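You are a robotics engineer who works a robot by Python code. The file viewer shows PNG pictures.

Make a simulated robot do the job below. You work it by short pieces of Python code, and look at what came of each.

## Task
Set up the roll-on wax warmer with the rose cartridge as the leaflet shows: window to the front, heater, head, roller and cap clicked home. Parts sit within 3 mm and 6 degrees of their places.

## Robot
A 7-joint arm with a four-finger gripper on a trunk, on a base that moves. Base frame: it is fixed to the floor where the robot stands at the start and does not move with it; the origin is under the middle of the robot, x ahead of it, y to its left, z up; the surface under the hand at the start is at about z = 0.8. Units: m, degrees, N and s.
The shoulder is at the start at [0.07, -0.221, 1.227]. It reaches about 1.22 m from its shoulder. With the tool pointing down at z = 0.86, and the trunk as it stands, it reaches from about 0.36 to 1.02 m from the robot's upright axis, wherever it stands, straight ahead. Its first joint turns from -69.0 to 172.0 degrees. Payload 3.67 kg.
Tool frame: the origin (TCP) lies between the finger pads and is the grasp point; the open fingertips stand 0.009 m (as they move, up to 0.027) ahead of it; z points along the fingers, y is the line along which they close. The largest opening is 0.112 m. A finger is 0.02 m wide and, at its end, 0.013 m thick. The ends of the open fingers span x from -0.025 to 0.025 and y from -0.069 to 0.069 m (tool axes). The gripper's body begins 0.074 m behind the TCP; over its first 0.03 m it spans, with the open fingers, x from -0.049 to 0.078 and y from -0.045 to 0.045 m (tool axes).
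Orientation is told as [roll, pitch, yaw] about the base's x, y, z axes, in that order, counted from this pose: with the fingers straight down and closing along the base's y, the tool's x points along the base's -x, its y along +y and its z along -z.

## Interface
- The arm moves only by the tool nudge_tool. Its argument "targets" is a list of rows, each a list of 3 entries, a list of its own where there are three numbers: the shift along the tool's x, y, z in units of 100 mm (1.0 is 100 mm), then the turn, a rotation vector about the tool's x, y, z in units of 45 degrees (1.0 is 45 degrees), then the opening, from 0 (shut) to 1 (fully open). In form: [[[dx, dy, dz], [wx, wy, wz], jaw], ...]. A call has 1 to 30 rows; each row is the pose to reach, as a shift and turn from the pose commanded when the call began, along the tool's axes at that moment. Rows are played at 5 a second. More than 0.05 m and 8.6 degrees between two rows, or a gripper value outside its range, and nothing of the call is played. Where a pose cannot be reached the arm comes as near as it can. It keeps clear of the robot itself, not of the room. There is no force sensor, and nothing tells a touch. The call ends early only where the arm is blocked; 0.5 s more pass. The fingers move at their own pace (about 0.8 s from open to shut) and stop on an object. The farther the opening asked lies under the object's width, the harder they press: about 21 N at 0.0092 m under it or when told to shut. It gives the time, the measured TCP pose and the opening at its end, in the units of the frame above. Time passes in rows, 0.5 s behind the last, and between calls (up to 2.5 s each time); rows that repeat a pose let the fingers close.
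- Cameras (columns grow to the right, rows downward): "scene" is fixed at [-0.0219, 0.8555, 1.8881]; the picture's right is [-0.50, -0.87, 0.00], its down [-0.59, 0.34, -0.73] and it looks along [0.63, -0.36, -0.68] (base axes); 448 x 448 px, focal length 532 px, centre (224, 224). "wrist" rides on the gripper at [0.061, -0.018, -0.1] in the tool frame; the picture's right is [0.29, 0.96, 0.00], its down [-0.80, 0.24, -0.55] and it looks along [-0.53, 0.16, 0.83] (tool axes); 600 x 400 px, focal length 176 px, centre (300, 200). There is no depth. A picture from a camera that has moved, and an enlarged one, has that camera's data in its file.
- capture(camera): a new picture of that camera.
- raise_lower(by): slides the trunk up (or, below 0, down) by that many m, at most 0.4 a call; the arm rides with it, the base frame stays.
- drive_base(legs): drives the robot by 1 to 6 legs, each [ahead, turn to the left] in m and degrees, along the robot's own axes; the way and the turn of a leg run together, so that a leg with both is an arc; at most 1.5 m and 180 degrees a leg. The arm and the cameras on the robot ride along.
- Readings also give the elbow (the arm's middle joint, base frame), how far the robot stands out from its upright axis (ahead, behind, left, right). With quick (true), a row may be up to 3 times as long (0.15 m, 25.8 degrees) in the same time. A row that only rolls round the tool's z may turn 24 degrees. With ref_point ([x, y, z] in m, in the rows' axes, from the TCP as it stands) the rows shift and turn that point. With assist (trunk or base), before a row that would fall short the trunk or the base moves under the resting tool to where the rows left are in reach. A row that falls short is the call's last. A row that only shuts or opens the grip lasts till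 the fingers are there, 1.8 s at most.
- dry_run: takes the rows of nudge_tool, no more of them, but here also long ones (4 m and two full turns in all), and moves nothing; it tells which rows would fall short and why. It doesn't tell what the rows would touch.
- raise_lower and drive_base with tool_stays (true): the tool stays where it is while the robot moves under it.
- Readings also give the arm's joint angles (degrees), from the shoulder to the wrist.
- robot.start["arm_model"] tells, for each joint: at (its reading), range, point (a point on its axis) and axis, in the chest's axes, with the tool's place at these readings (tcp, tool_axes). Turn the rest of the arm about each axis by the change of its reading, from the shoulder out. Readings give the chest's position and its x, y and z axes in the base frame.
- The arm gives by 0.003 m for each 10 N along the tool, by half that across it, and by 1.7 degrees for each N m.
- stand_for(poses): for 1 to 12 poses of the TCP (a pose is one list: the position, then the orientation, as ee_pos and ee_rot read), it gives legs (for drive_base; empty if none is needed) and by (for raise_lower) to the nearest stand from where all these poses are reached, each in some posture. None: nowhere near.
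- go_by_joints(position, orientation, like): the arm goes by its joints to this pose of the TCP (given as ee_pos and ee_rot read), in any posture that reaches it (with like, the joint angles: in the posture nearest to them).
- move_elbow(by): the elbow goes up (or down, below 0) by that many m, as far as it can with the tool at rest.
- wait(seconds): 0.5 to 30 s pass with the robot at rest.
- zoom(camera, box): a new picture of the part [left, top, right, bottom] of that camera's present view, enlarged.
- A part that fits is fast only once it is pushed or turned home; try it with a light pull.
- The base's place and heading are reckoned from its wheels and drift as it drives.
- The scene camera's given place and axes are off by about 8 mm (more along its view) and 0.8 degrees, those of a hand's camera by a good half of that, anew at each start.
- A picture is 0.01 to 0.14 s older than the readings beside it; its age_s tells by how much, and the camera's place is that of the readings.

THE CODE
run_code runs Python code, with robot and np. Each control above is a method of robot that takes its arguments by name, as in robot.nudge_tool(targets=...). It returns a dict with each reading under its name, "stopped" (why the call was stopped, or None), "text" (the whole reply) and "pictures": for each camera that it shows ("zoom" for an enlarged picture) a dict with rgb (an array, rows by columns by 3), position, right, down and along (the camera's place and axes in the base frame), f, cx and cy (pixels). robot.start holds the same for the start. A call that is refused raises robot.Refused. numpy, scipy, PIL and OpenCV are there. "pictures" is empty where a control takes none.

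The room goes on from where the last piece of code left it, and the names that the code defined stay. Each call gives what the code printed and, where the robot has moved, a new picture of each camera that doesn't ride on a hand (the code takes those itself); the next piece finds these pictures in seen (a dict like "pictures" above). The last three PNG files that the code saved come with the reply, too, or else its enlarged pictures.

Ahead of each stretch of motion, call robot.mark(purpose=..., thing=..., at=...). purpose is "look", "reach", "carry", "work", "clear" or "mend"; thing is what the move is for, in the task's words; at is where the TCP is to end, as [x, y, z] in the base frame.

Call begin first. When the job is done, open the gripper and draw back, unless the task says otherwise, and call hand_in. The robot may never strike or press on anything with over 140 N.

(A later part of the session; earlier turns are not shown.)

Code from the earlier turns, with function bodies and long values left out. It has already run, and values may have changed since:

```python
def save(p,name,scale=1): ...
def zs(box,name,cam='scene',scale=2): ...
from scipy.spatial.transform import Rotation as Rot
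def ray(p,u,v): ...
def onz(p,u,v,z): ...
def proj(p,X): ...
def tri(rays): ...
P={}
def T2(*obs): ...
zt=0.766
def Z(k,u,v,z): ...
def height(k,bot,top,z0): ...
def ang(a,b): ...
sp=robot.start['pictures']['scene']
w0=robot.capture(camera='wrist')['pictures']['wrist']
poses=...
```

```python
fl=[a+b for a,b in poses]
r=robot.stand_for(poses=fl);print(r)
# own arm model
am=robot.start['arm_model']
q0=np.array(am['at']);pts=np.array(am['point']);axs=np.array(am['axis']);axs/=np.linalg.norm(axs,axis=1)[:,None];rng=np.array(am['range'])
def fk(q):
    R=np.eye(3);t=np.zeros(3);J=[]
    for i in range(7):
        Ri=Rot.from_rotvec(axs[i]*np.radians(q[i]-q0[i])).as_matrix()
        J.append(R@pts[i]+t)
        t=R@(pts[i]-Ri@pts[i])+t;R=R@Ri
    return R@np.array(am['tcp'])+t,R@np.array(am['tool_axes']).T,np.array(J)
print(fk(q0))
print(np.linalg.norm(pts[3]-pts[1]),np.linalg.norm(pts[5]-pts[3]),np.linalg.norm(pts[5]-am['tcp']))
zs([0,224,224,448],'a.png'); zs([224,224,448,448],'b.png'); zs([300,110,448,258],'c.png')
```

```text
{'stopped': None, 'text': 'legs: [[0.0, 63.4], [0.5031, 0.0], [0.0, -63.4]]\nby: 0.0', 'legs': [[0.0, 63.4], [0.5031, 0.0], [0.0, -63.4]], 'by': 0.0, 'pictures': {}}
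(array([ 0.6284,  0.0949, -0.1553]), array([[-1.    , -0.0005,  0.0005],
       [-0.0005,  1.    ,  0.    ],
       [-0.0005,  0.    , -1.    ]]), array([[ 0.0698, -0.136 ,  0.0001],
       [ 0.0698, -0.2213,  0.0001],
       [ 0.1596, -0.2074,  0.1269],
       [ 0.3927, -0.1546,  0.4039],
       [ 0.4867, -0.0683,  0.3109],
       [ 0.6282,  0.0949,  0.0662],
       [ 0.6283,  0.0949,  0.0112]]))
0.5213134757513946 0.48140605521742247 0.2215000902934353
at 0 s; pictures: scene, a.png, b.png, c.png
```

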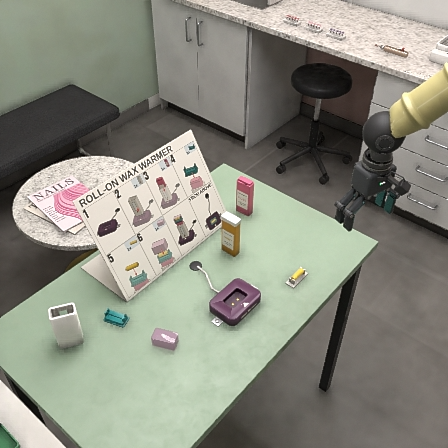

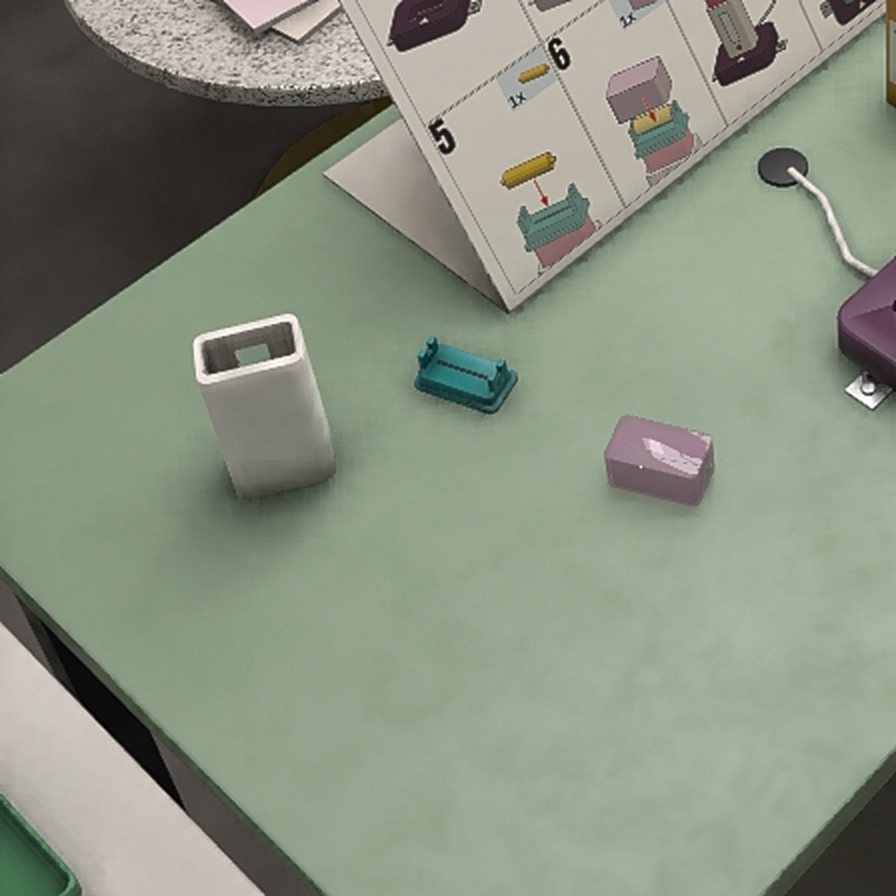

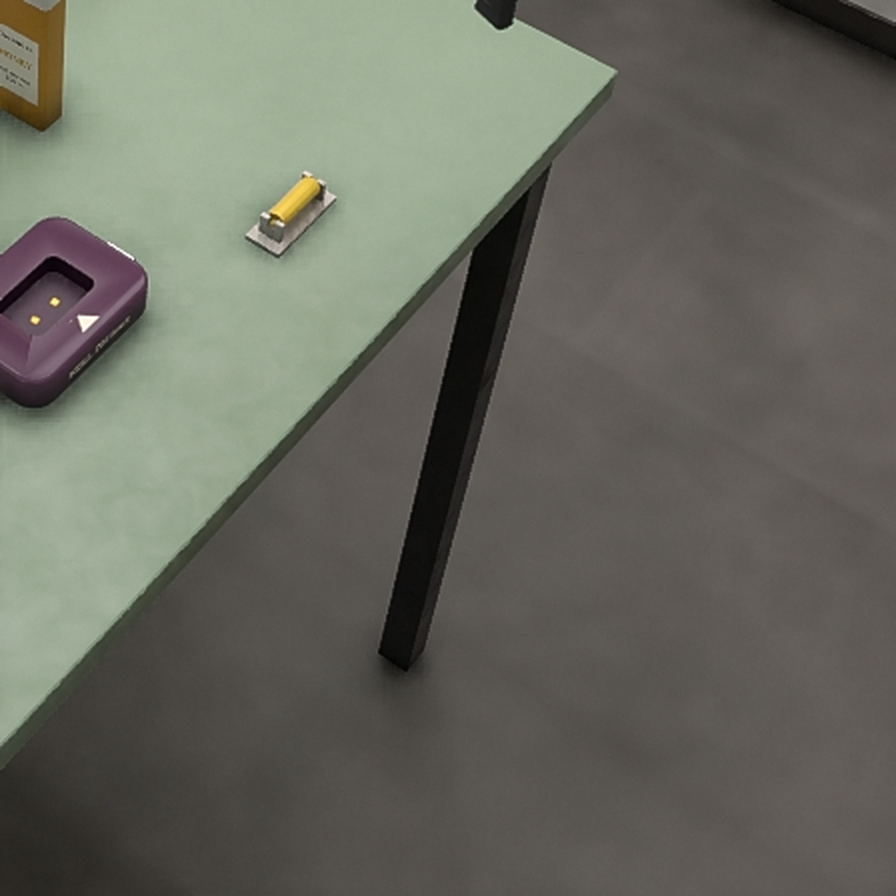

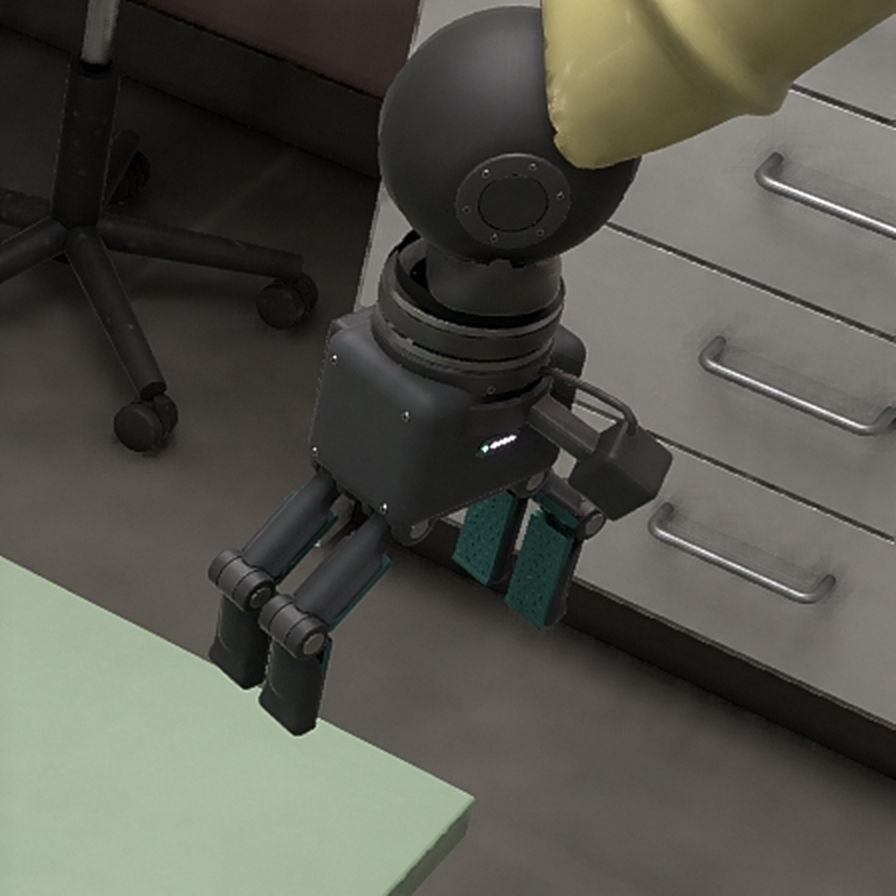

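```python
from scipy.optimize import least_squares
R0=np.diag([-1.,1,-1])
def Rt(rpy): return Rot.from_euler('xyz',rpy,degrees=True).as_matrix()@R0
def ik(pos,R,st,qs,hz=1.2262):
    Rb=Rot.from_euler('z',st[2],degrees=True).as_matrix()
    p=Rb.T@(np.array(pos)-[st[0],st[1],hz]);Rr=Rb.T@R
    mid=rng.mean(1);half=(rng[:,1]-rng[:,0])/2
    def f(q):
        a,b,_=fk(q)
        return np.r_[(a-p)*100,Rot.from_matrix(b@Rr.T).as_rotvec()*20,((q-mid)/half)**3*.1]
    s=least_squares(f,np.clip(qs,rng[:,0]+1,rng[:,1]-1),bounds=(rng[:,0],rng[:,1]))
    return s.x,np.linalg.norm(s.fun[:6]),Rb@fk(s.x)[2][3]+[st[0],st[1],hz]
seq=[([0.839,0.80,0.89],76),([0.78,0.6,0.95],0),([0.725,0.385,0.90],-71),([0.85,0.3,1.05],-20),([1.03,0.18,0.89],22),([0.725,0.385,1.05],109),([0.725,0.385,.92],109),([0.844,0.678,0.8],38),([0.729,0.192,0.8],110),([0.715,0.6,0.80],44)]
for st in [(0.176,0.242,40),(0.11,0.30,35),(0.12,0.25,50)]:
    q=q0.copy();print(st)
    for p_,y in seq:
        q,e,el=ik(p_,Rt([0,0,y]),st,q);print('  ',p_,y,np.round(q),round(e,3),np.round(el,2))
```

```text
(0.176, 0.242, 40)
   [0.839, 0.8, 0.89] 76 [104.  14.  53.  76. -66. -62.  16.] 0.0 [0.82 0.37 1.33]
   [0.78, 0.6, 0.95] 0 [121.  29.  43. 110. -71. -55. 103.] 0.0 [0.84 0.2  1.44]
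   [0.725, 0.385, 0.9] -71 [139.   0.  -3. 135.  21.  -5.  88.] 0.0 [0.66 0.35 1.6 ]
   [0.85, 0.3, 1.05] -20 [155.   6. -19. 127.   5. -28.  36.] 0.0 [0.61 0.23 1.68]
   [1.03, 0.18, 0.89] 22 [129.  15. -32. 104.  35. -29. -45.] 0.0 [0.78 0.26 1.52]
   [0.725, 0.385, 1.05] 109 [126.  62.  56. 136. -80. -77.  -1.] 0.0 [ 0.84 -0.07  1.37]
   [0.725, 0.385, 0.92] 109 [119.  57.  44. 135. -94. -64.   4.] 0.0 [ 0.86 -0.03  1.35]
   [0.844, 0.678, 0.8] 38 [104.  22.  44.  90. -73. -50.  58.] 0.0 [0.85 0.3  1.32]
   [0.729, 0.192, 0.8] 110 [ 138.   59.   -5.  139. -118.  -40.    3.] 0.001 [ 0.82 -0.09  1.4 ]
   [0.715, 0.6, 0.8] 44 [108.  24.  42. 111. -87. -47.  75.] 0.0 [0.85 0.28 1.35]
(0.11, 0.3, 35)
   [0.839, 0.8, 0.89] 76 [103.  13.  52.  73. -65. -62.   8.] 0.0 [0.76 0.37 1.32]
   [0.78, 0.6, 0.95] 0 [119.  31.  43. 106. -71. -56.  94.] 0.0 [0.77 0.19 1.43]
   [0.725, 0.385, 0.9] -71 [138.   4.  -6. 129.   8.  -9.  91.] 0.0 [0.62 0.34 1.59]
   [0.85, 0.3, 1.05] -20 [151.   7. -20. 118.   7. -32.  28.] 0.0 [0.57 0.25 1.66]
   [1.03, 0.18, 0.89] 22 [126.  18. -29.  92.  25. -35. -39.] 0.0 [0.74 0.25 1.49]
   [0.725, 0.385, 1.05] 109 [126.  64.  54. 130. -80. -79. -14.] 0.0 [ 0.73 -0.09  1.36]
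   [0.725, 0.385, 0.92] 109 [119.  60.  44. 129. -92. -65. -10.] 0.0 [ 0.76 -0.05  1.34]
   [0.844, 0.678, 0.8] 38 [103.  22.  44.  86. -70. -51.  49.] 0.0 [0.79 0.3  1.31]
   [0.729, 0.192, 0.8] 110 [  98.   88.   53.  131. -110.  -68.  -28.] 0.0 [ 0.63 -0.24  1.21]
   [0.715, 0.6, 0.8] 44 [109.  25.  40. 109. -84. -46.  64.] 0.0 [0.79 0.26 1.35]
(0.12, 0.25, 50)
   [0.839, 0.8, 0.89] 76 [109.  25.  41.  78. -60. -57.  10.] 0.0 [0.78 0.39 1.36]
   [0.78, 0.6, 0.95] 0 [122.  47.  41. 111. -77. -60. 101.] 0.0 [0.83 0.18 1.4 ]
   [0.725, 0.385, 0.9] -71 [140.  10. -17. 134.  34.  -7.  67.] 0.0 [0.64 0.37 1.59]
   [0.85, 0.3, 1.05] -20 [146.   0. -42. 124.  39. -36.  -0.] 0.0 [0.55 0.38 1.64]
   [1.03, 0.18, 0.89] 22 [120.  18. -50.  99.  56. -42. -62.] 0.0 [0.75 0.37 1.45]
   [0.725, 0.385, 1.05] 109 [159.   6. -20. 135.   4. -24. -83.] 0.001 [0.52 0.28 1.7 ]
   [0.725, 0.385, 0.92] 109 [144.  16. -15. 134. -27.  -8. -53.] 0.0 [0.65 0.31 1.61]
   [0.844, 0.678, 0.8] 38 [110.  32.  33.  91. -68. -46.  53.] 0.0 [0.81 0.33 1.35]
   [0.729, 0.192, 0.8] 110 [ 147.   49.  -30.  136. -124.  -19.   12.] 0.001 [0.78 0.06 1.48]
   [0.715, 0.6, 0.8] 44 [114.  36.  31. 113. -86. -42.  71.] 0.0 [0.82 0.29 1.38]
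at 0 s; pictures: none, as the robot has not moved
```

```python
P['s0_hand']=zs([330,165,405,240],'a.png')
P['w0_fl']=zs([105,115,285,235],'b.png','wrist')
P['w0_fr']=zs([320,165,500,285],'c.png','wrist')
ST={}  # robot state for each picture
st0=dict(pos=np.array(robot.start['ee_pos']),rot=np.array(robot.start['ee_rot']),w=0.112)
for k in P: ST[k]=st0
P['s0']=sp
Rw=Rt(st0['rot']);w=P['w0']
print(Rw.T@(w['position']-st0['pos']),Rw.T@w['right'],Rw.T@w['down'],Rw.T@w['along'])
```

```text
[ 0.0635 -0.0175 -0.0991] [0.2886 0.9575 0.    ] [-0.7966  0.24   -0.5548] [-0.5312  0.1601  0.832 ]
at 0 s; pictures: a.png, b.png, c.png
```

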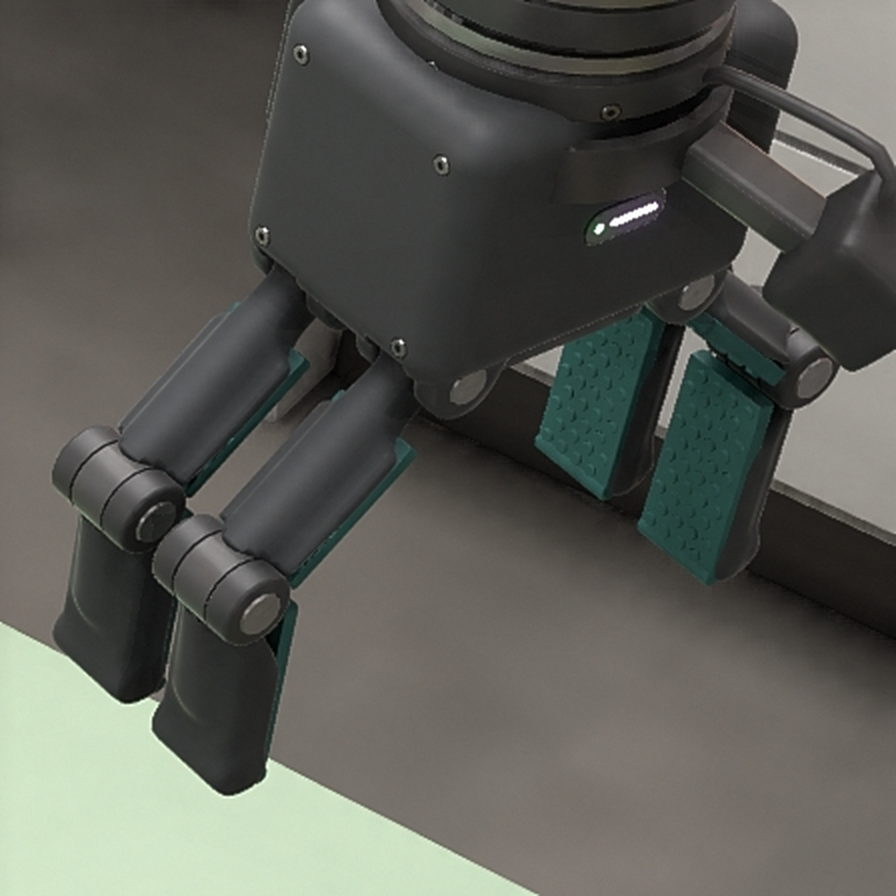

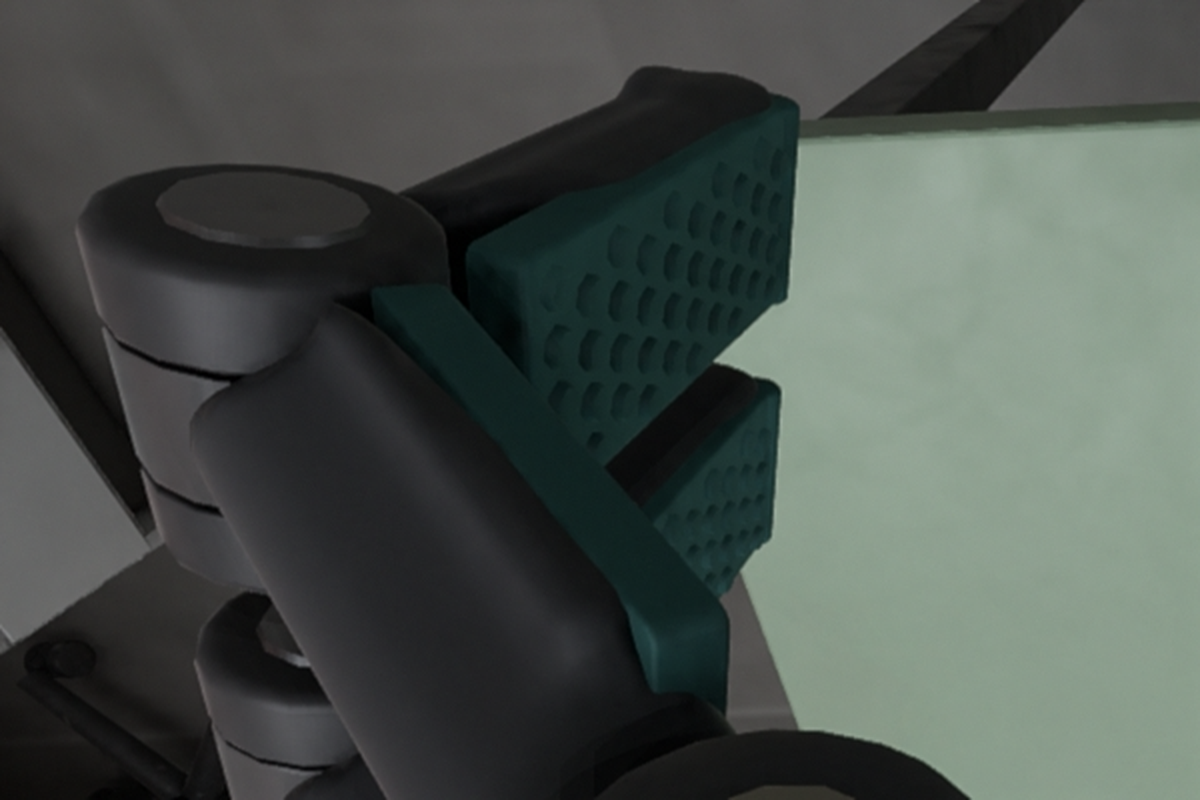

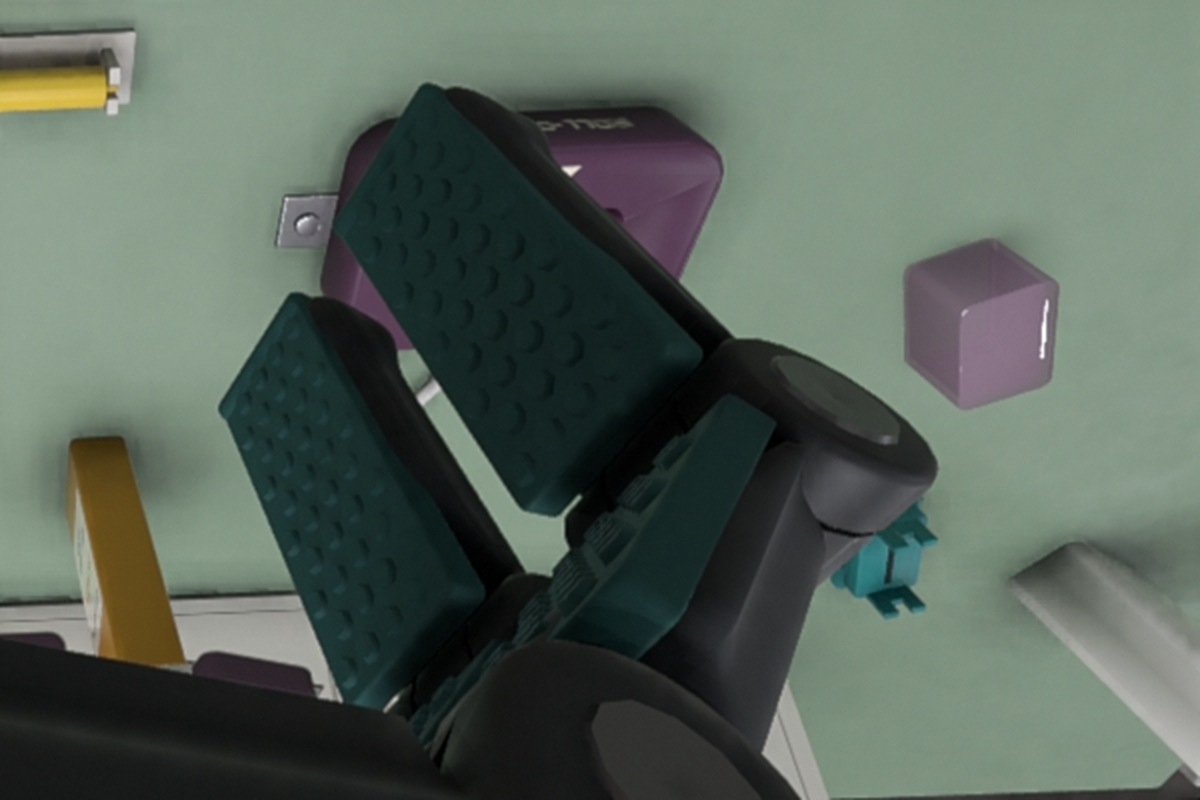

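```python
tipobs=[('w0_fl',797,101,[.025,-.056,.009]),('w0_fl',787,301,[.005,-.056,.009]),('w0_fl',779,383,[-.005,-.056,.009]),('w0_fl',771,541,[-.025,-.056,.009]),
('w0_fr',425,83,[.025,.056,.009]),('w0_fr',333,225,[.005,.056,.009]),('w0_fr',292,293,[-.005,.056,.009]),('w0_fr',218,409,[-.025,.056,.009])]
for k,u,v,X in tipobs:
    o,d=ray(P[k],u/2,v/2);o=Rw.T@(o-st0['pos']);d=Rw.T@d
    print(X,2*proj(P[k],st0['pos']+Rw@X),(u,v),o+d*(0.009-o[2])/d[2])
for u,v,X in [(710,584,[.025,-.056,.009]),(639,531,[.005,-.056,.009]),(604,500,[-.005,-.056,.009]),(535,445,[-.025,-.056,.009])]:
    print(X,2*proj(P['s0_hand'],st0['pos']+Rw@X),(u,v))
r=robot.capture(camera='wrist');print(r['text'],r.keys())
```

```text
[0.025, -0.056, 0.009] [761.0878 133.6179] (797, 101) [ 0.0287 -0.0531  0.009 ]
[0.005, -0.056, 0.009] [752.0983 336.0827] (787, 301) [ 0.0097 -0.0529  0.009 ]
[-0.005, -0.056, 0.009] [748.1996 423.8896] (779, 383) [ 0.0006 -0.0532  0.009 ]
[-0.025, -0.056, 0.009] [741.3524 578.1053] (771, 541) [-0.019  -0.0531  0.009 ]
[0.025, 0.056, 0.009] [434.6167 121.6009] (425, 83) [0.0286 0.0526 0.009 ]
[0.005, 0.056, 0.009] [338.2746 271.0261] (333, 225) [0.0104 0.0523 0.009 ]
[-0.005, 0.056, 0.009] [295.6625 337.1169] (292, 293) [0.0007 0.0525 0.009 ]
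[-0.025, 0.056, 0.009] [219.5706 455.1344] (218, 409) [-0.0179  0.0523  0.009 ]
[0.025, -0.056, 0.009] [728.407  472.8988] (710, 584)
[0.005, -0.056, 0.009] [658.5361 415.9742] (639, 531)
[-0.005, -0.056, 0.009] [624.12  387.935] (604, 500)
[-0.025, -0.056, 0.009] [556.3009 332.682 ] (535, 445)
taken dict_keys(['stopped', 'text', 'taken', 'pictures'])
at 0 s; pictures: none, as the robot has not moved
```

```python
def camR(p): return np.stack([p['right'],p['down'],p['along']],1)
def orth(R):
    U,S,V=np.linalg.svd(R);return U@V
Rs0=orth(camR(sp));ts0=np.array(sp['position'])
Rm0=orth(Rw.T@camR(P['w0']));tm0=np.array([0.061,-0.018,-0.1])
rv=lambda v:Rot.from_rotvec(v).as_matrix()
feat={
 'post_mm':[('s_roller',531,352),('w0_roller',302,410)],
 'post_pm':[('s_roller',487,326),('w0_roller',302,465)],
 'post_mp':[('s_roller',404,476),('w0_roller',565,400)],
 'post_pp':[('s_roller',360,450),('w0_roller',561,454)],
 'pl_mm':[('s_roller',574,398),('w0_roller',245,335)],
 'pl_mp':[('s_roller',402,571),('w0_roller',604,321)],
 'pl_pp':[('s_roller',303,513),('w0_roller',594,446)],
 'tri':[('s_base',595,537),('w0_base',685,297)],
 'p1':[('s_head',333,342),('w0_left',226,488)],
 'p2':[('s_head',305,382),('w0_left',256,481)],
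 'p3':[('s_head',514,453),('w0_left',268,407)],
 'p4':[('s_head',541,411),('w0_left',236,415)],
 'h1':[('s_heater',240,412),('w0_left',772,690)],
 'h2':[('s_heater',538,343),('w0_left',700,651)],
 'h3':[('s_heater',522,213),('w0_left',600,697)],
 'h4':[('s_heater',224,282),('w0_left',680,732)],
}
names=list(feat);X0=np.array([T2(*feat[n])[0] for n in names])
tips=tipobs+[('s0_hand',u,v,X) for u,v,X in [(710,584,[.025,-.056,.009]),(639,531,[.005,-.056,.009]),(604,500,[-.005,-.056,.009]),(535,445,[-.025,-.056,.009])]]
def pj(k,R,t,X):
    d=(np.array(X)-t)@R;p=P[k];return np.stack([p['cx']+p['f']*d[...,0]/d[...,2],p['cy']+p['f']*d[...,1]/d[...,2]],-1)
def res(x):
    Rs=rv(x[:3])@Rs0;ts=ts0+x[3:6];Rm=rv(x[6:9])@Rm0;tm=tm0+x[9:12]
    X=x[14:].reshape(-1,3);r=[x[:3]/.01,x[3:6]/.008,x[6:9]/.006,x[9:12]/.004,[x[12]/.001,x[13]/.001]]
    cam=lambda k:(Rs,ts) if k[0]=='s' else (Rw@Rm,st0['pos']+Rw@tm)
    for n,Xi in zip(names,X):
        for k,u,v in feat[n]: r.append((pj(k,*cam(k),Xi)-[u/2,v/2])/(3 if n[0]=='h' else 1))
    for k,u,v,Xt in tips:
        Xt=np.array(Xt)+[0,np.sign(Xt[1])*x[12],x[13]]
        r.append((pj(k,*cam(k),st0['pos']+Rw@Xt)-[u/2,v/2])/2)
    return np.concatenate(r)
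s=least_squares(res,np.r_[np.zeros(14),X0.ravel()],x_scale=.001)
print(s.x[:14],s.cost);print(dict(zip(names,s.x[14:].reshape(-1,3))));print(np.round(s.fun,1))
print(np.sqrt(np.diag(np.linalg.inv(s.jac.T@s.jac)))[:17])
```

```text
[-0.0099 -0.0054  0.0001  0.0063 -0.002   0.0053 -0.003  -0.0039  0.001
  0.0011 -0.0005 -0.0046 -0.0002  0.0004] 6.685879618725964
{'post_mm': array([0.7297, 0.1618, 0.8162]), 'post_pm': array([0.7411, 0.1658, 0.8162]), 'post_mp': array([0.7135, 0.209 , 0.8159]), 'post_pp': array([0.7246, 0.213 , 0.8157]), 'pl_mm': array([0.7258, 0.15  , 0.7979]), 'pl_mp': array([0.7024, 0.2157, 0.7987]), 'pl_pp': array([0.7281, 0.225 , 0.7984]), 'tri': array([0.6948, 0.3757, 0.8245]), 'p1': array([0.8692, 0.6778, 0.8152]), 'p2': array([0.8619, 0.6868, 0.8153]), 'p3': array([0.8223, 0.6554, 0.8154]), 'p4': array([0.8299, 0.6463, 0.8153]), 'h1': array([0.8317, 0.8185, 0.9046]), 'h2': array([0.8184, 0.7638, 0.9059]), 'h3': array([0.8517, 0.7561, 0.9055]), 'h4': array([0.864 , 0.8121, 0.9049])}
[-1.  -0.5  0.   0.8 -0.3  0.7 -0.5 -0.7  0.2  0.3 -0.1 -1.2 -0.2  0.4
  0.1  0.1 -0.   0.1  0.4  0.5 -0.   0.6  0.   0.1 -0.   0.1  0.4  0.5
 -0.   0.5  0.1  0.1  0.   0.1 -0.4 -0.4 -0.  -0.5 -0.6 -0.7  0.  -0.8
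 -0.3 -0.4  0.  -0.4 -0.  -0.   0.  -0.1  0.   0.1 -0.1  0.2  0.1  0.2
 -0.1  0.5  0.1  0.1 -0.1  0.3 -0.  -0.1  0.  -0.1 -0.  -0.1  0.1 -0.2
 -0.1 -0.3  0.2 -0.5 -0.  -0.   0.  -0.1 -0.   0.1 -0.4 -0.4  0.4  0.7
  0.2 -0.8  0.1 -0.7 -0.1  0.7 -0.1  0.1 -0.   0.4 -0.4  0.5 -0.1 -0.6
  0.1  0.   0.4 -0.2]
[0.0044 0.0042 0.0035 0.0057 0.0071 0.0066 0.0049 0.0043 0.0031 0.0007
 0.0008 0.0014 0.0005 0.001  0.0018 0.0012 0.0031]
at 0 s; pictures: none, as the robot has not moved
```

```python
robot.mark(purpose='reach',thing='heater',at=[0.84,0.79,0.91])
r=robot.drive_base(legs=[[0,78],[0.23,0],[0.05,-35]])
print(r['text']);last=r
def state(r): return dict(pos=np.array(r['ee_pos']),rot=np.array(r['ee_rot']),w=r['width'],base=r['robot x, y, heading'])
def snap(k,cam='wrist',box=None,name=None,scale=2):
    if box is None: p=robot.capture(camera=cam)['pictures'][cam]
    else: p=robot.zoom(camera=cam,box=[float(b) for b in box])['pictures']['zoom']
    P[k]=p;ST[k]=state(last)
    if name: save(p,name,scale)
    return p
w=snap('w1',name='a.png');R1=Rt(last['ee_rot'])
print(R1.T@(w['position']-last['ee_pos']),R1.T@camR(w))
```

```text
t: 6.9
ee_pos: [0.4954, 0.7431, 1.0705]
ee_rot: [0.0, -0.1, 40.8]
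width: 0.112
joint angles: [144.7, -5.2, 33.9, 108.4, -23.3, -41.3, 49.0]
elbow: [0.4805, 0.4006, 1.6304]
trunk travel left (down, up): [-0.675, 0.165]
robot x, y, heading: [0.0827, 0.2623, 40.8]
stands out: [0.698, 0.28, 0.3, 0.3]
chest position: [0.0822, 0.2604, 1.2274]
chest axes: [[0.7566, 0.6539, -0.0002], [-0.6539, 0.7566, -0.0002], [0.0, 0.0003, 1.0]]
[ 0.06   -0.0149 -0.1004] [[ 0.2897 -0.7971 -0.5299]
 [ 0.9572  0.2412  0.1603]
 [-0.     -0.5537  0.8327]]
at 7 s; pictures: scene, a.png
```

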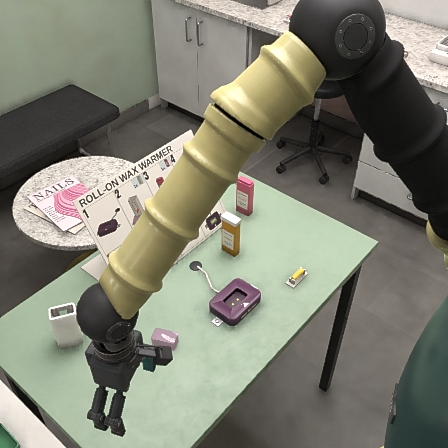

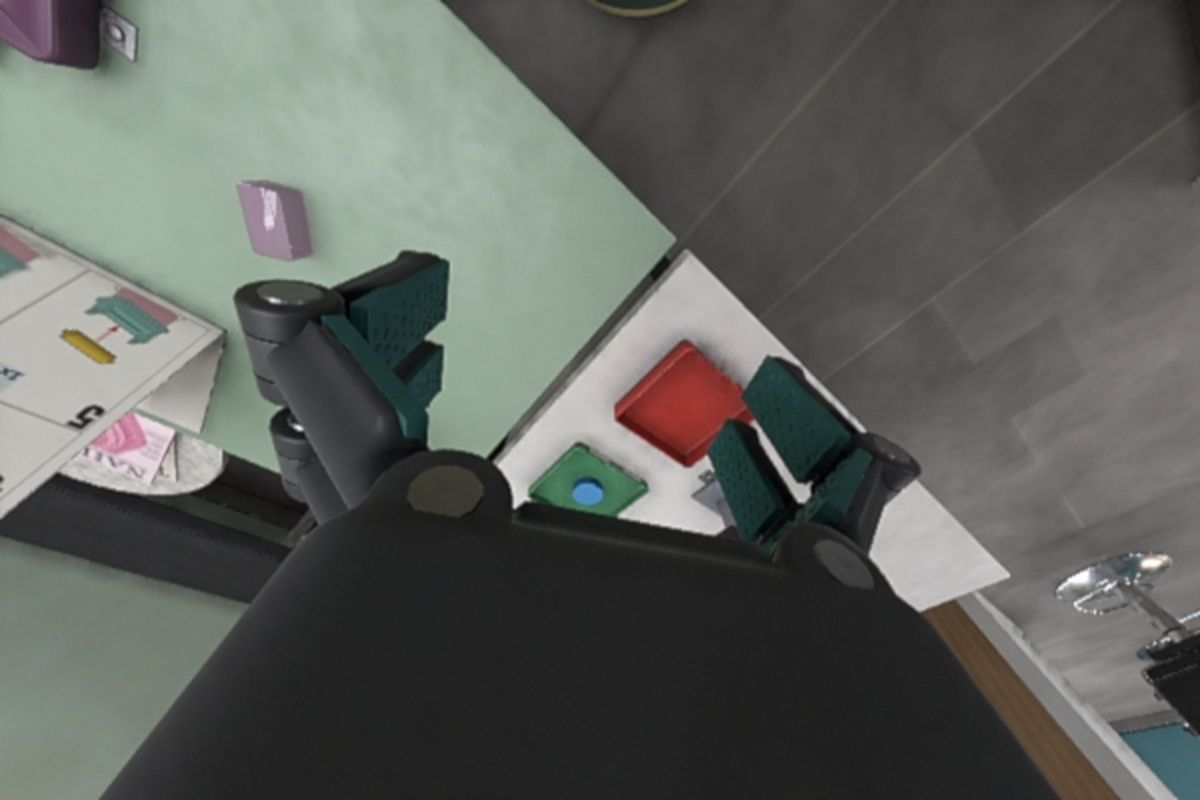

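```python
def zat(k,X,cam='wrist',half=None,name=None,scale=2):
    """enlarged picture centred on world point X"""
    p=robot.capture(camera=cam)['pictures'][cam];u,v=proj(p,X);H,W=p['rgb'].shape[:2]
    hw=half or W/12.;hh=hw*H/W
    u=np.clip(u,hw,W-hw);v=np.clip(v,hh,H-hh)
    return snap(k,cam,[u-hw,v-hh,u+hw,v+hh],name,scale)
snap('w1_cap',box=[85,75,185,142],name='a.png')
snap('w1_base',box=[0,0,100,67],name='b.png')
snap('s1_hand','scene',[75,365,150,440],name='c.png')
snap('w1_leaf',box=[20,130,120,197])
from scipy.interpolate import CubicSpline,PchipInterpolator
def fkw(r):
    a,b,_=fk(np.array(r['joint angles']));C=np.array(r['chest axes']).T
    return np.array(r['chest position'])+C@a,C@b
w=P['w1']
print('ee',last['ee_pos'],'cam',w['position']-camR(w)@Rm0.T@tm0,'fk',fkw(last)[0])
print(Rot.from_matrix(camR(w)@Rm0.T@R0).as_euler('xyz',degrees=True),Rot.from_matrix(fkw(last)[1]@R0).as_euler('xyz',degrees=True))
r=robot.wait(seconds=0.5);print(r['text'])
```

```text
ee [0.4954, 0.7431, 1.0705] cam [0.494  0.746  1.0708] fk [0.4956 0.7432 1.0713]
[-0.0249 -0.0269 40.8664] [-0.0046 -0.0375 40.857 ]
t: 7.4
ee_pos: [0.4953, 0.743, 1.0706]
ee_rot: [0.0, -0.1, 40.8]
width: 0.112
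joint angles: [144.7, -5.2, 33.9, 108.4, -23.3, -41.4, 49.0]
elbow: [0.4805, 0.4006, 1.6304]
trunk travel left (down, up): [-0.675, 0.165]
robot x, y, heading: [0.0826, 0.2622, 40.9]
stands out: [0.698, 0.28, 0.3, 0.3]
chest position: [0.0823, 0.2601, 1.2274]
chest axes: [[0.7562, 0.6543, -0.0002], [-0.6543, 0.7562, 0.0001], [0.0002, 0.0001, 1.0]]
at 7 s; pictures: scene, a.png, b.png, c.png
```

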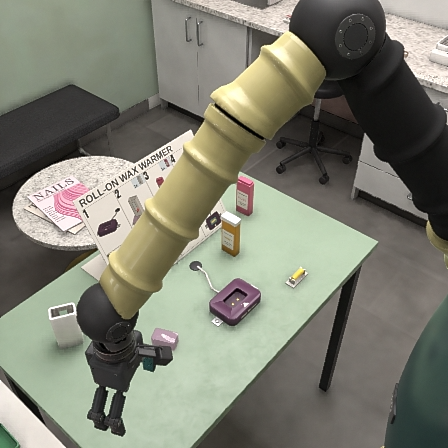

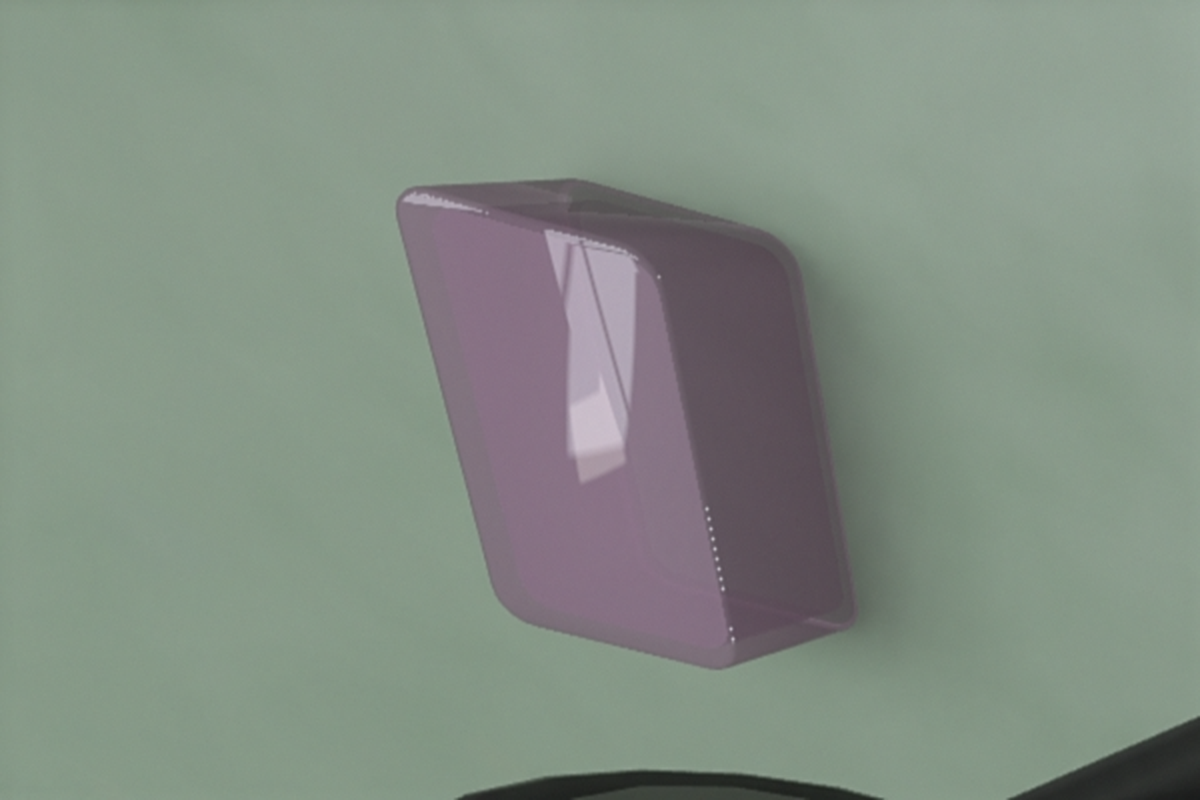

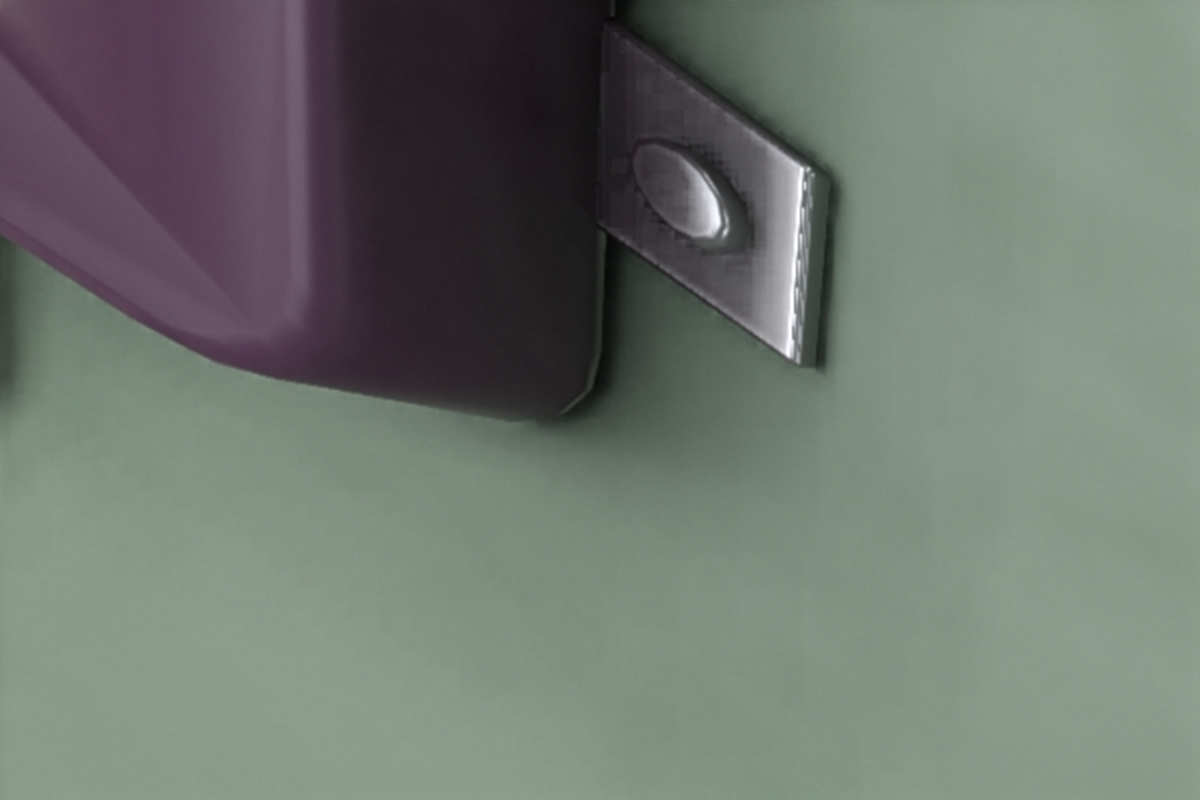

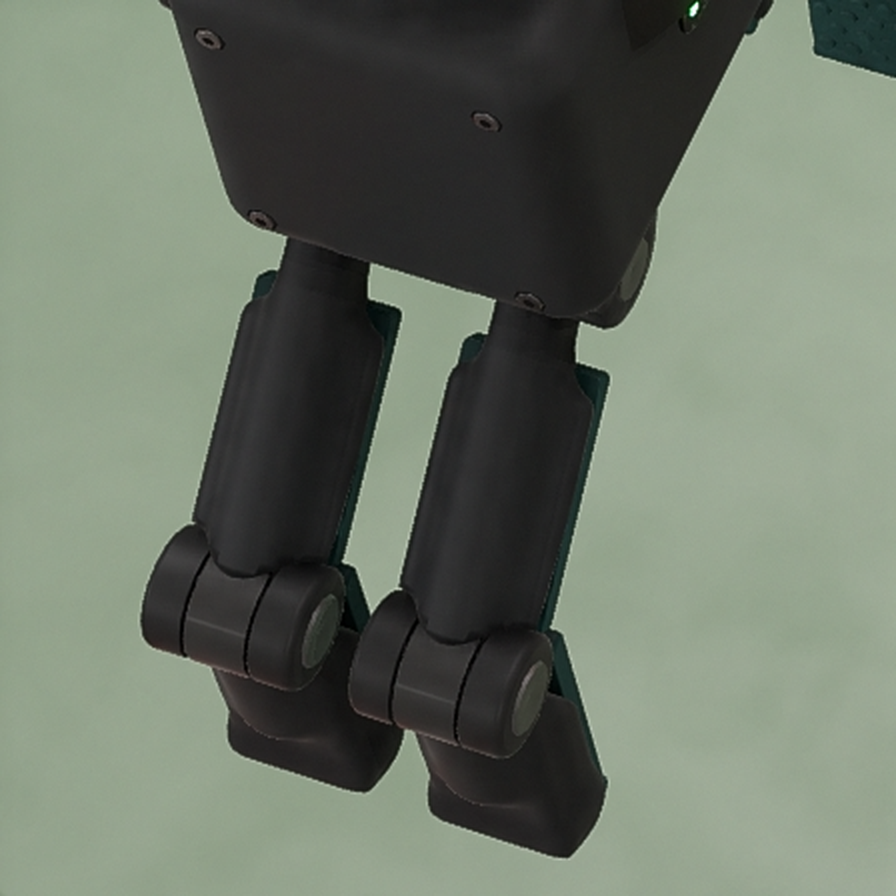

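```python
last=r
cmd=np.array([0.495,0.744,1.071,0,0,40.85,1.0])
LOG=[]
def plan(wps,vmax=0.22,wmax=40,acc=0.5,blend=0.05,start=None):
    """wps: rows [x,y,z,roll,pitch,yaw,jaw(,speed)] -> poses at 5 Hz on a blended path"""
    W=[np.array(cmd if start is None else start,float)]+[np.array(w[:7],float) for w in wps]
    V=[vmax]+[w[7] if len(w)>7 else vmax for w in wps]
    def L(a,b): return max(np.linalg.norm(b[:3]-a[:3]),np.linalg.norm(b[3:6]-a[3:6])/wmax*vmax,1e-5)
    D=[W[0]];VV=[V[1]]
    for i in range(1,len(W)):
        if i<len(W)-1:
            b=min(blend,L(W[i-1],W[i])*.5,L(W[i],W[i+1])*.5)
            A=W[i]+(W[i-1]-W[i])*b/L(W[i-1],W[i]);B=W[i]+(W[i+1]-W[i])*b/L(W[i],W[i+1])
        else: A=W[i]
        a=D[-1]
        for t in np.linspace(0,1,61)[1:]: D.append(a+(A-a)*t);VV.append(V[i])
        if i<len(W)-1:
            for t in np.linspace(0,1,31)[1:]: D.append((1-t)**2*A+2*t*(1-t)*W[i]+t*t*B);VV.append(V[i] if t<.5 else V[i+1])
    D=np.array(D);ds=np.array([L(D[i],D[i+1]) for i in range(len(D)-1)]);v=np.array(VV,float);v[0]=v[-1]=0.0
    for i in range(len(ds)): v[i+1]=min(v[i+1],np.sqrt(v[i]**2+2*acc*ds[i]))
    for i in range(len(ds))[::-1]: v[i]=min(v[i],np.sqrt(v[i+1]**2+2*acc*ds[i]))
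    t=np.r_[0,np.cumsum(2*ds/(v[:-1]+v[1:]))];n=max(1,int(np.ceil(t[-1]/.2)))
    tt=np.linspace(0,t[-1],n+1)[1:]
    return np.stack([np.interp(tt,t,D[:,j]) for j in range(7)],1)
def rows(Q):
    Rc=Rt(cmd[3:6])
    return [[list(map(float,Rc.T@(q[:3]-cmd[:3])/.1)),list(map(float,Rot.from_matrix(Rc.T@Rt(q[3:6])).as_rotvec(degrees=True)/45)),float(np.clip(q[6],0,1))] for q in Q]
def report(r):
    pf,Rf=fkw(r)
    print('cmd',cmd,'\n ee-cmd mm',np.round((r['ee_pos']-cmd[:3])*1e3,1),'fk-cmd',np.round((pf-cmd[:3])*1e3,1),'rot',r['ee_rot'],'w',r['width'],'q',r['joint angles'],'chest',r['chest position'],'t',r['t'],'STOP' if r['stopped'] else '',r['stopped'])
def play(Q):
    global cmd,last
    Q=np.array(Q)
    for i in range(0,len(Q),30):
        q=Q[i:i+30];r=robot.nudge_tool(targets=rows(q));last=r;cmd=q[-1].copy();LOG.append((cmd.copy(),{k:v for k,v in r.items() if k!='pictures'}));report(r)
        if r['stopped']: print(r['text']);break
    return r
def dry(Q):
    Q=np.array(Q);Q=Q if len(Q)<=30 else Q[np.linspace(0,len(Q)-1,30).astype(int)]
    r=robot.dry_run(targets=rows(Q));print(len(Q),r['text']);return r
def state(r): return dict(pos=np.array(r['ee_pos']),rot=np.array(r['ee_rot']),w=r['width'],cmd=cmd.copy(),fk=fkw(r),n=len(LOG))
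for k in ['w1','w1_cap','w1_base','s1_hand','w1_leaf']: ST[k]=state(last)
Q=plan([[0.78,0.78,1.03,0,0,72,0.75],[0.84,0.788,0.975,0,0,76,0.65]])
d=dry(Q)
```

```text
11 every row is in reach
at 7 s; pictures: scene
```

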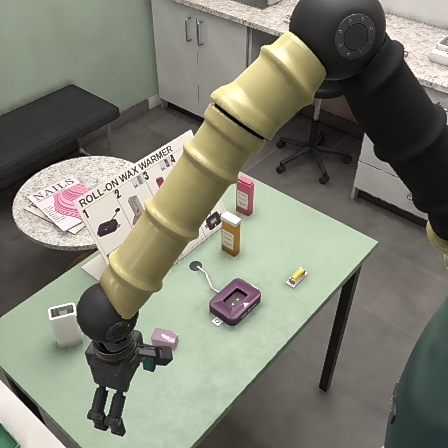

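```python
robot.mark(purpose='reach',thing='heater',at=[0.84,0.788,0.91])
r=play(Q)
snap('w2',name='a.png')
zat('w2_heater',[0.84,0.788,0.90],half=75,name='b.png')
zat('s2_heater',[0.84,0.788,0.94],'scene',half=50,name='c.png')
```

```text
cmd [ 0.84   0.788  0.975  0.     0.    76.     0.65 ] 
 ee-cmd mm [ 0.6 -3.6  0.5] fk-cmd [ 1.1 -3.5  1.3] rot [0.2, 0.2, 76.0] w 0.0725 q [116.7, 10.2, 31.7, 71.0, -39.4, -57.8, -4.5] chest [0.0825, 0.26, 1.2271] t 10.6  None
at 11 s; pictures: scene, a.png, b.png, c.png
```

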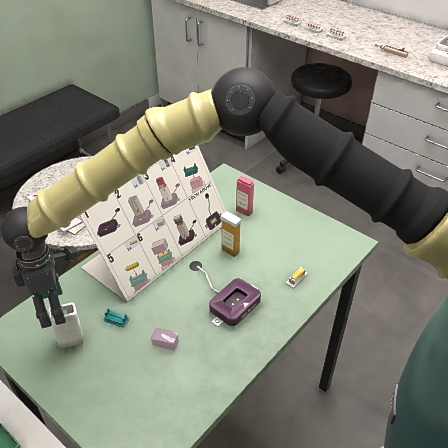

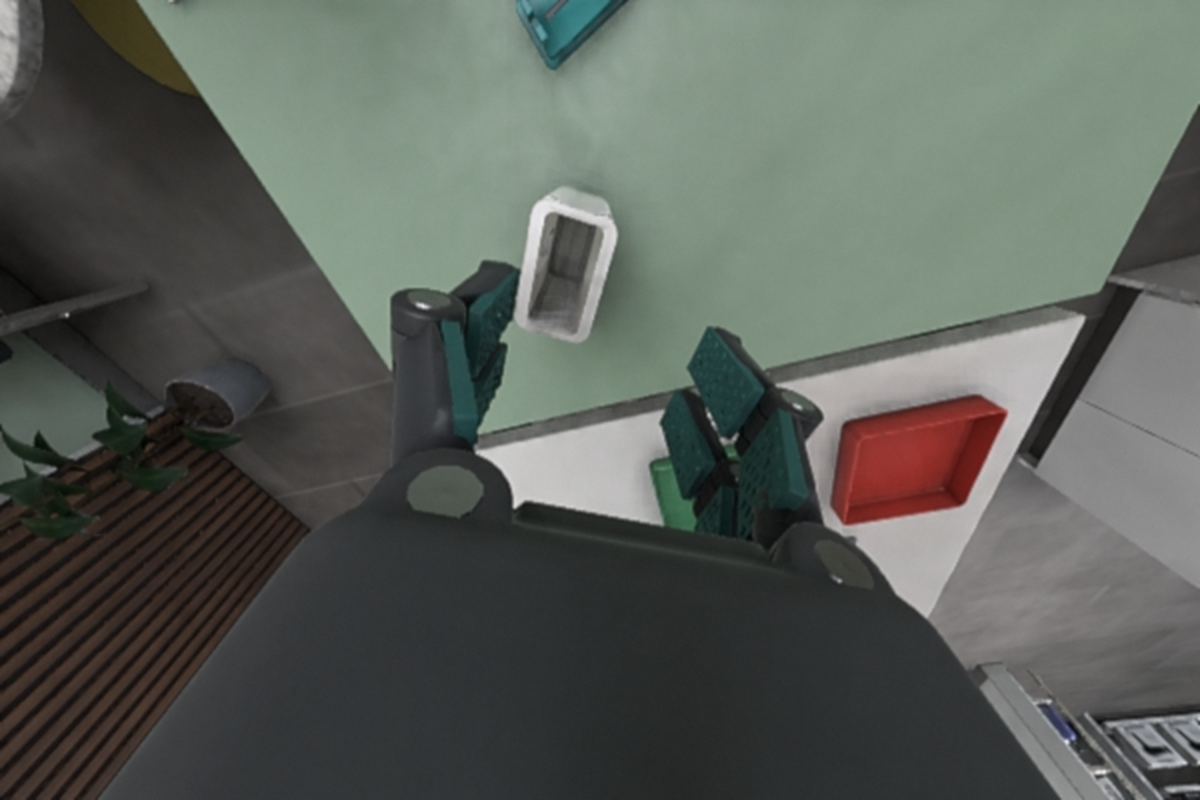

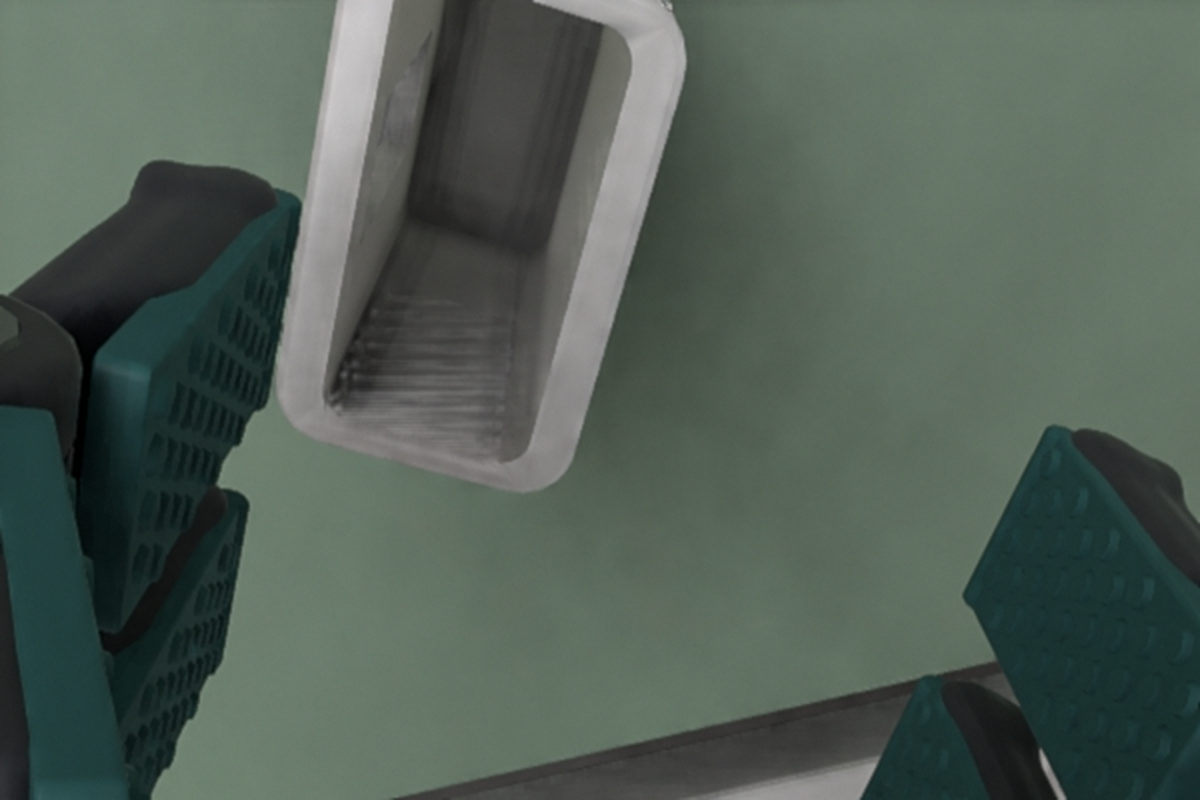

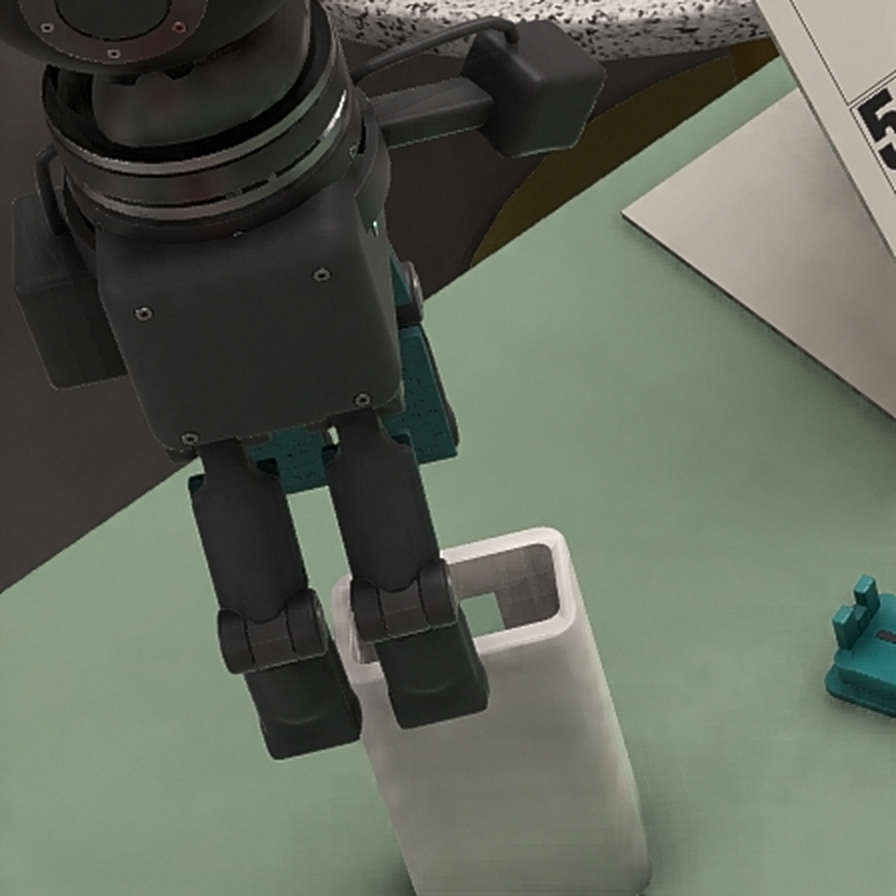

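```python
snap('w2_heater',box=[195,85,375,205],name='a.png')
snap('w2_head',box=[235,0,335,67],name='b.png')
snap('w2_fr',box=[300,150,450,250],name='c.png')
```

```text
at 11 s; pictures: a.png, b.png, c.png
```

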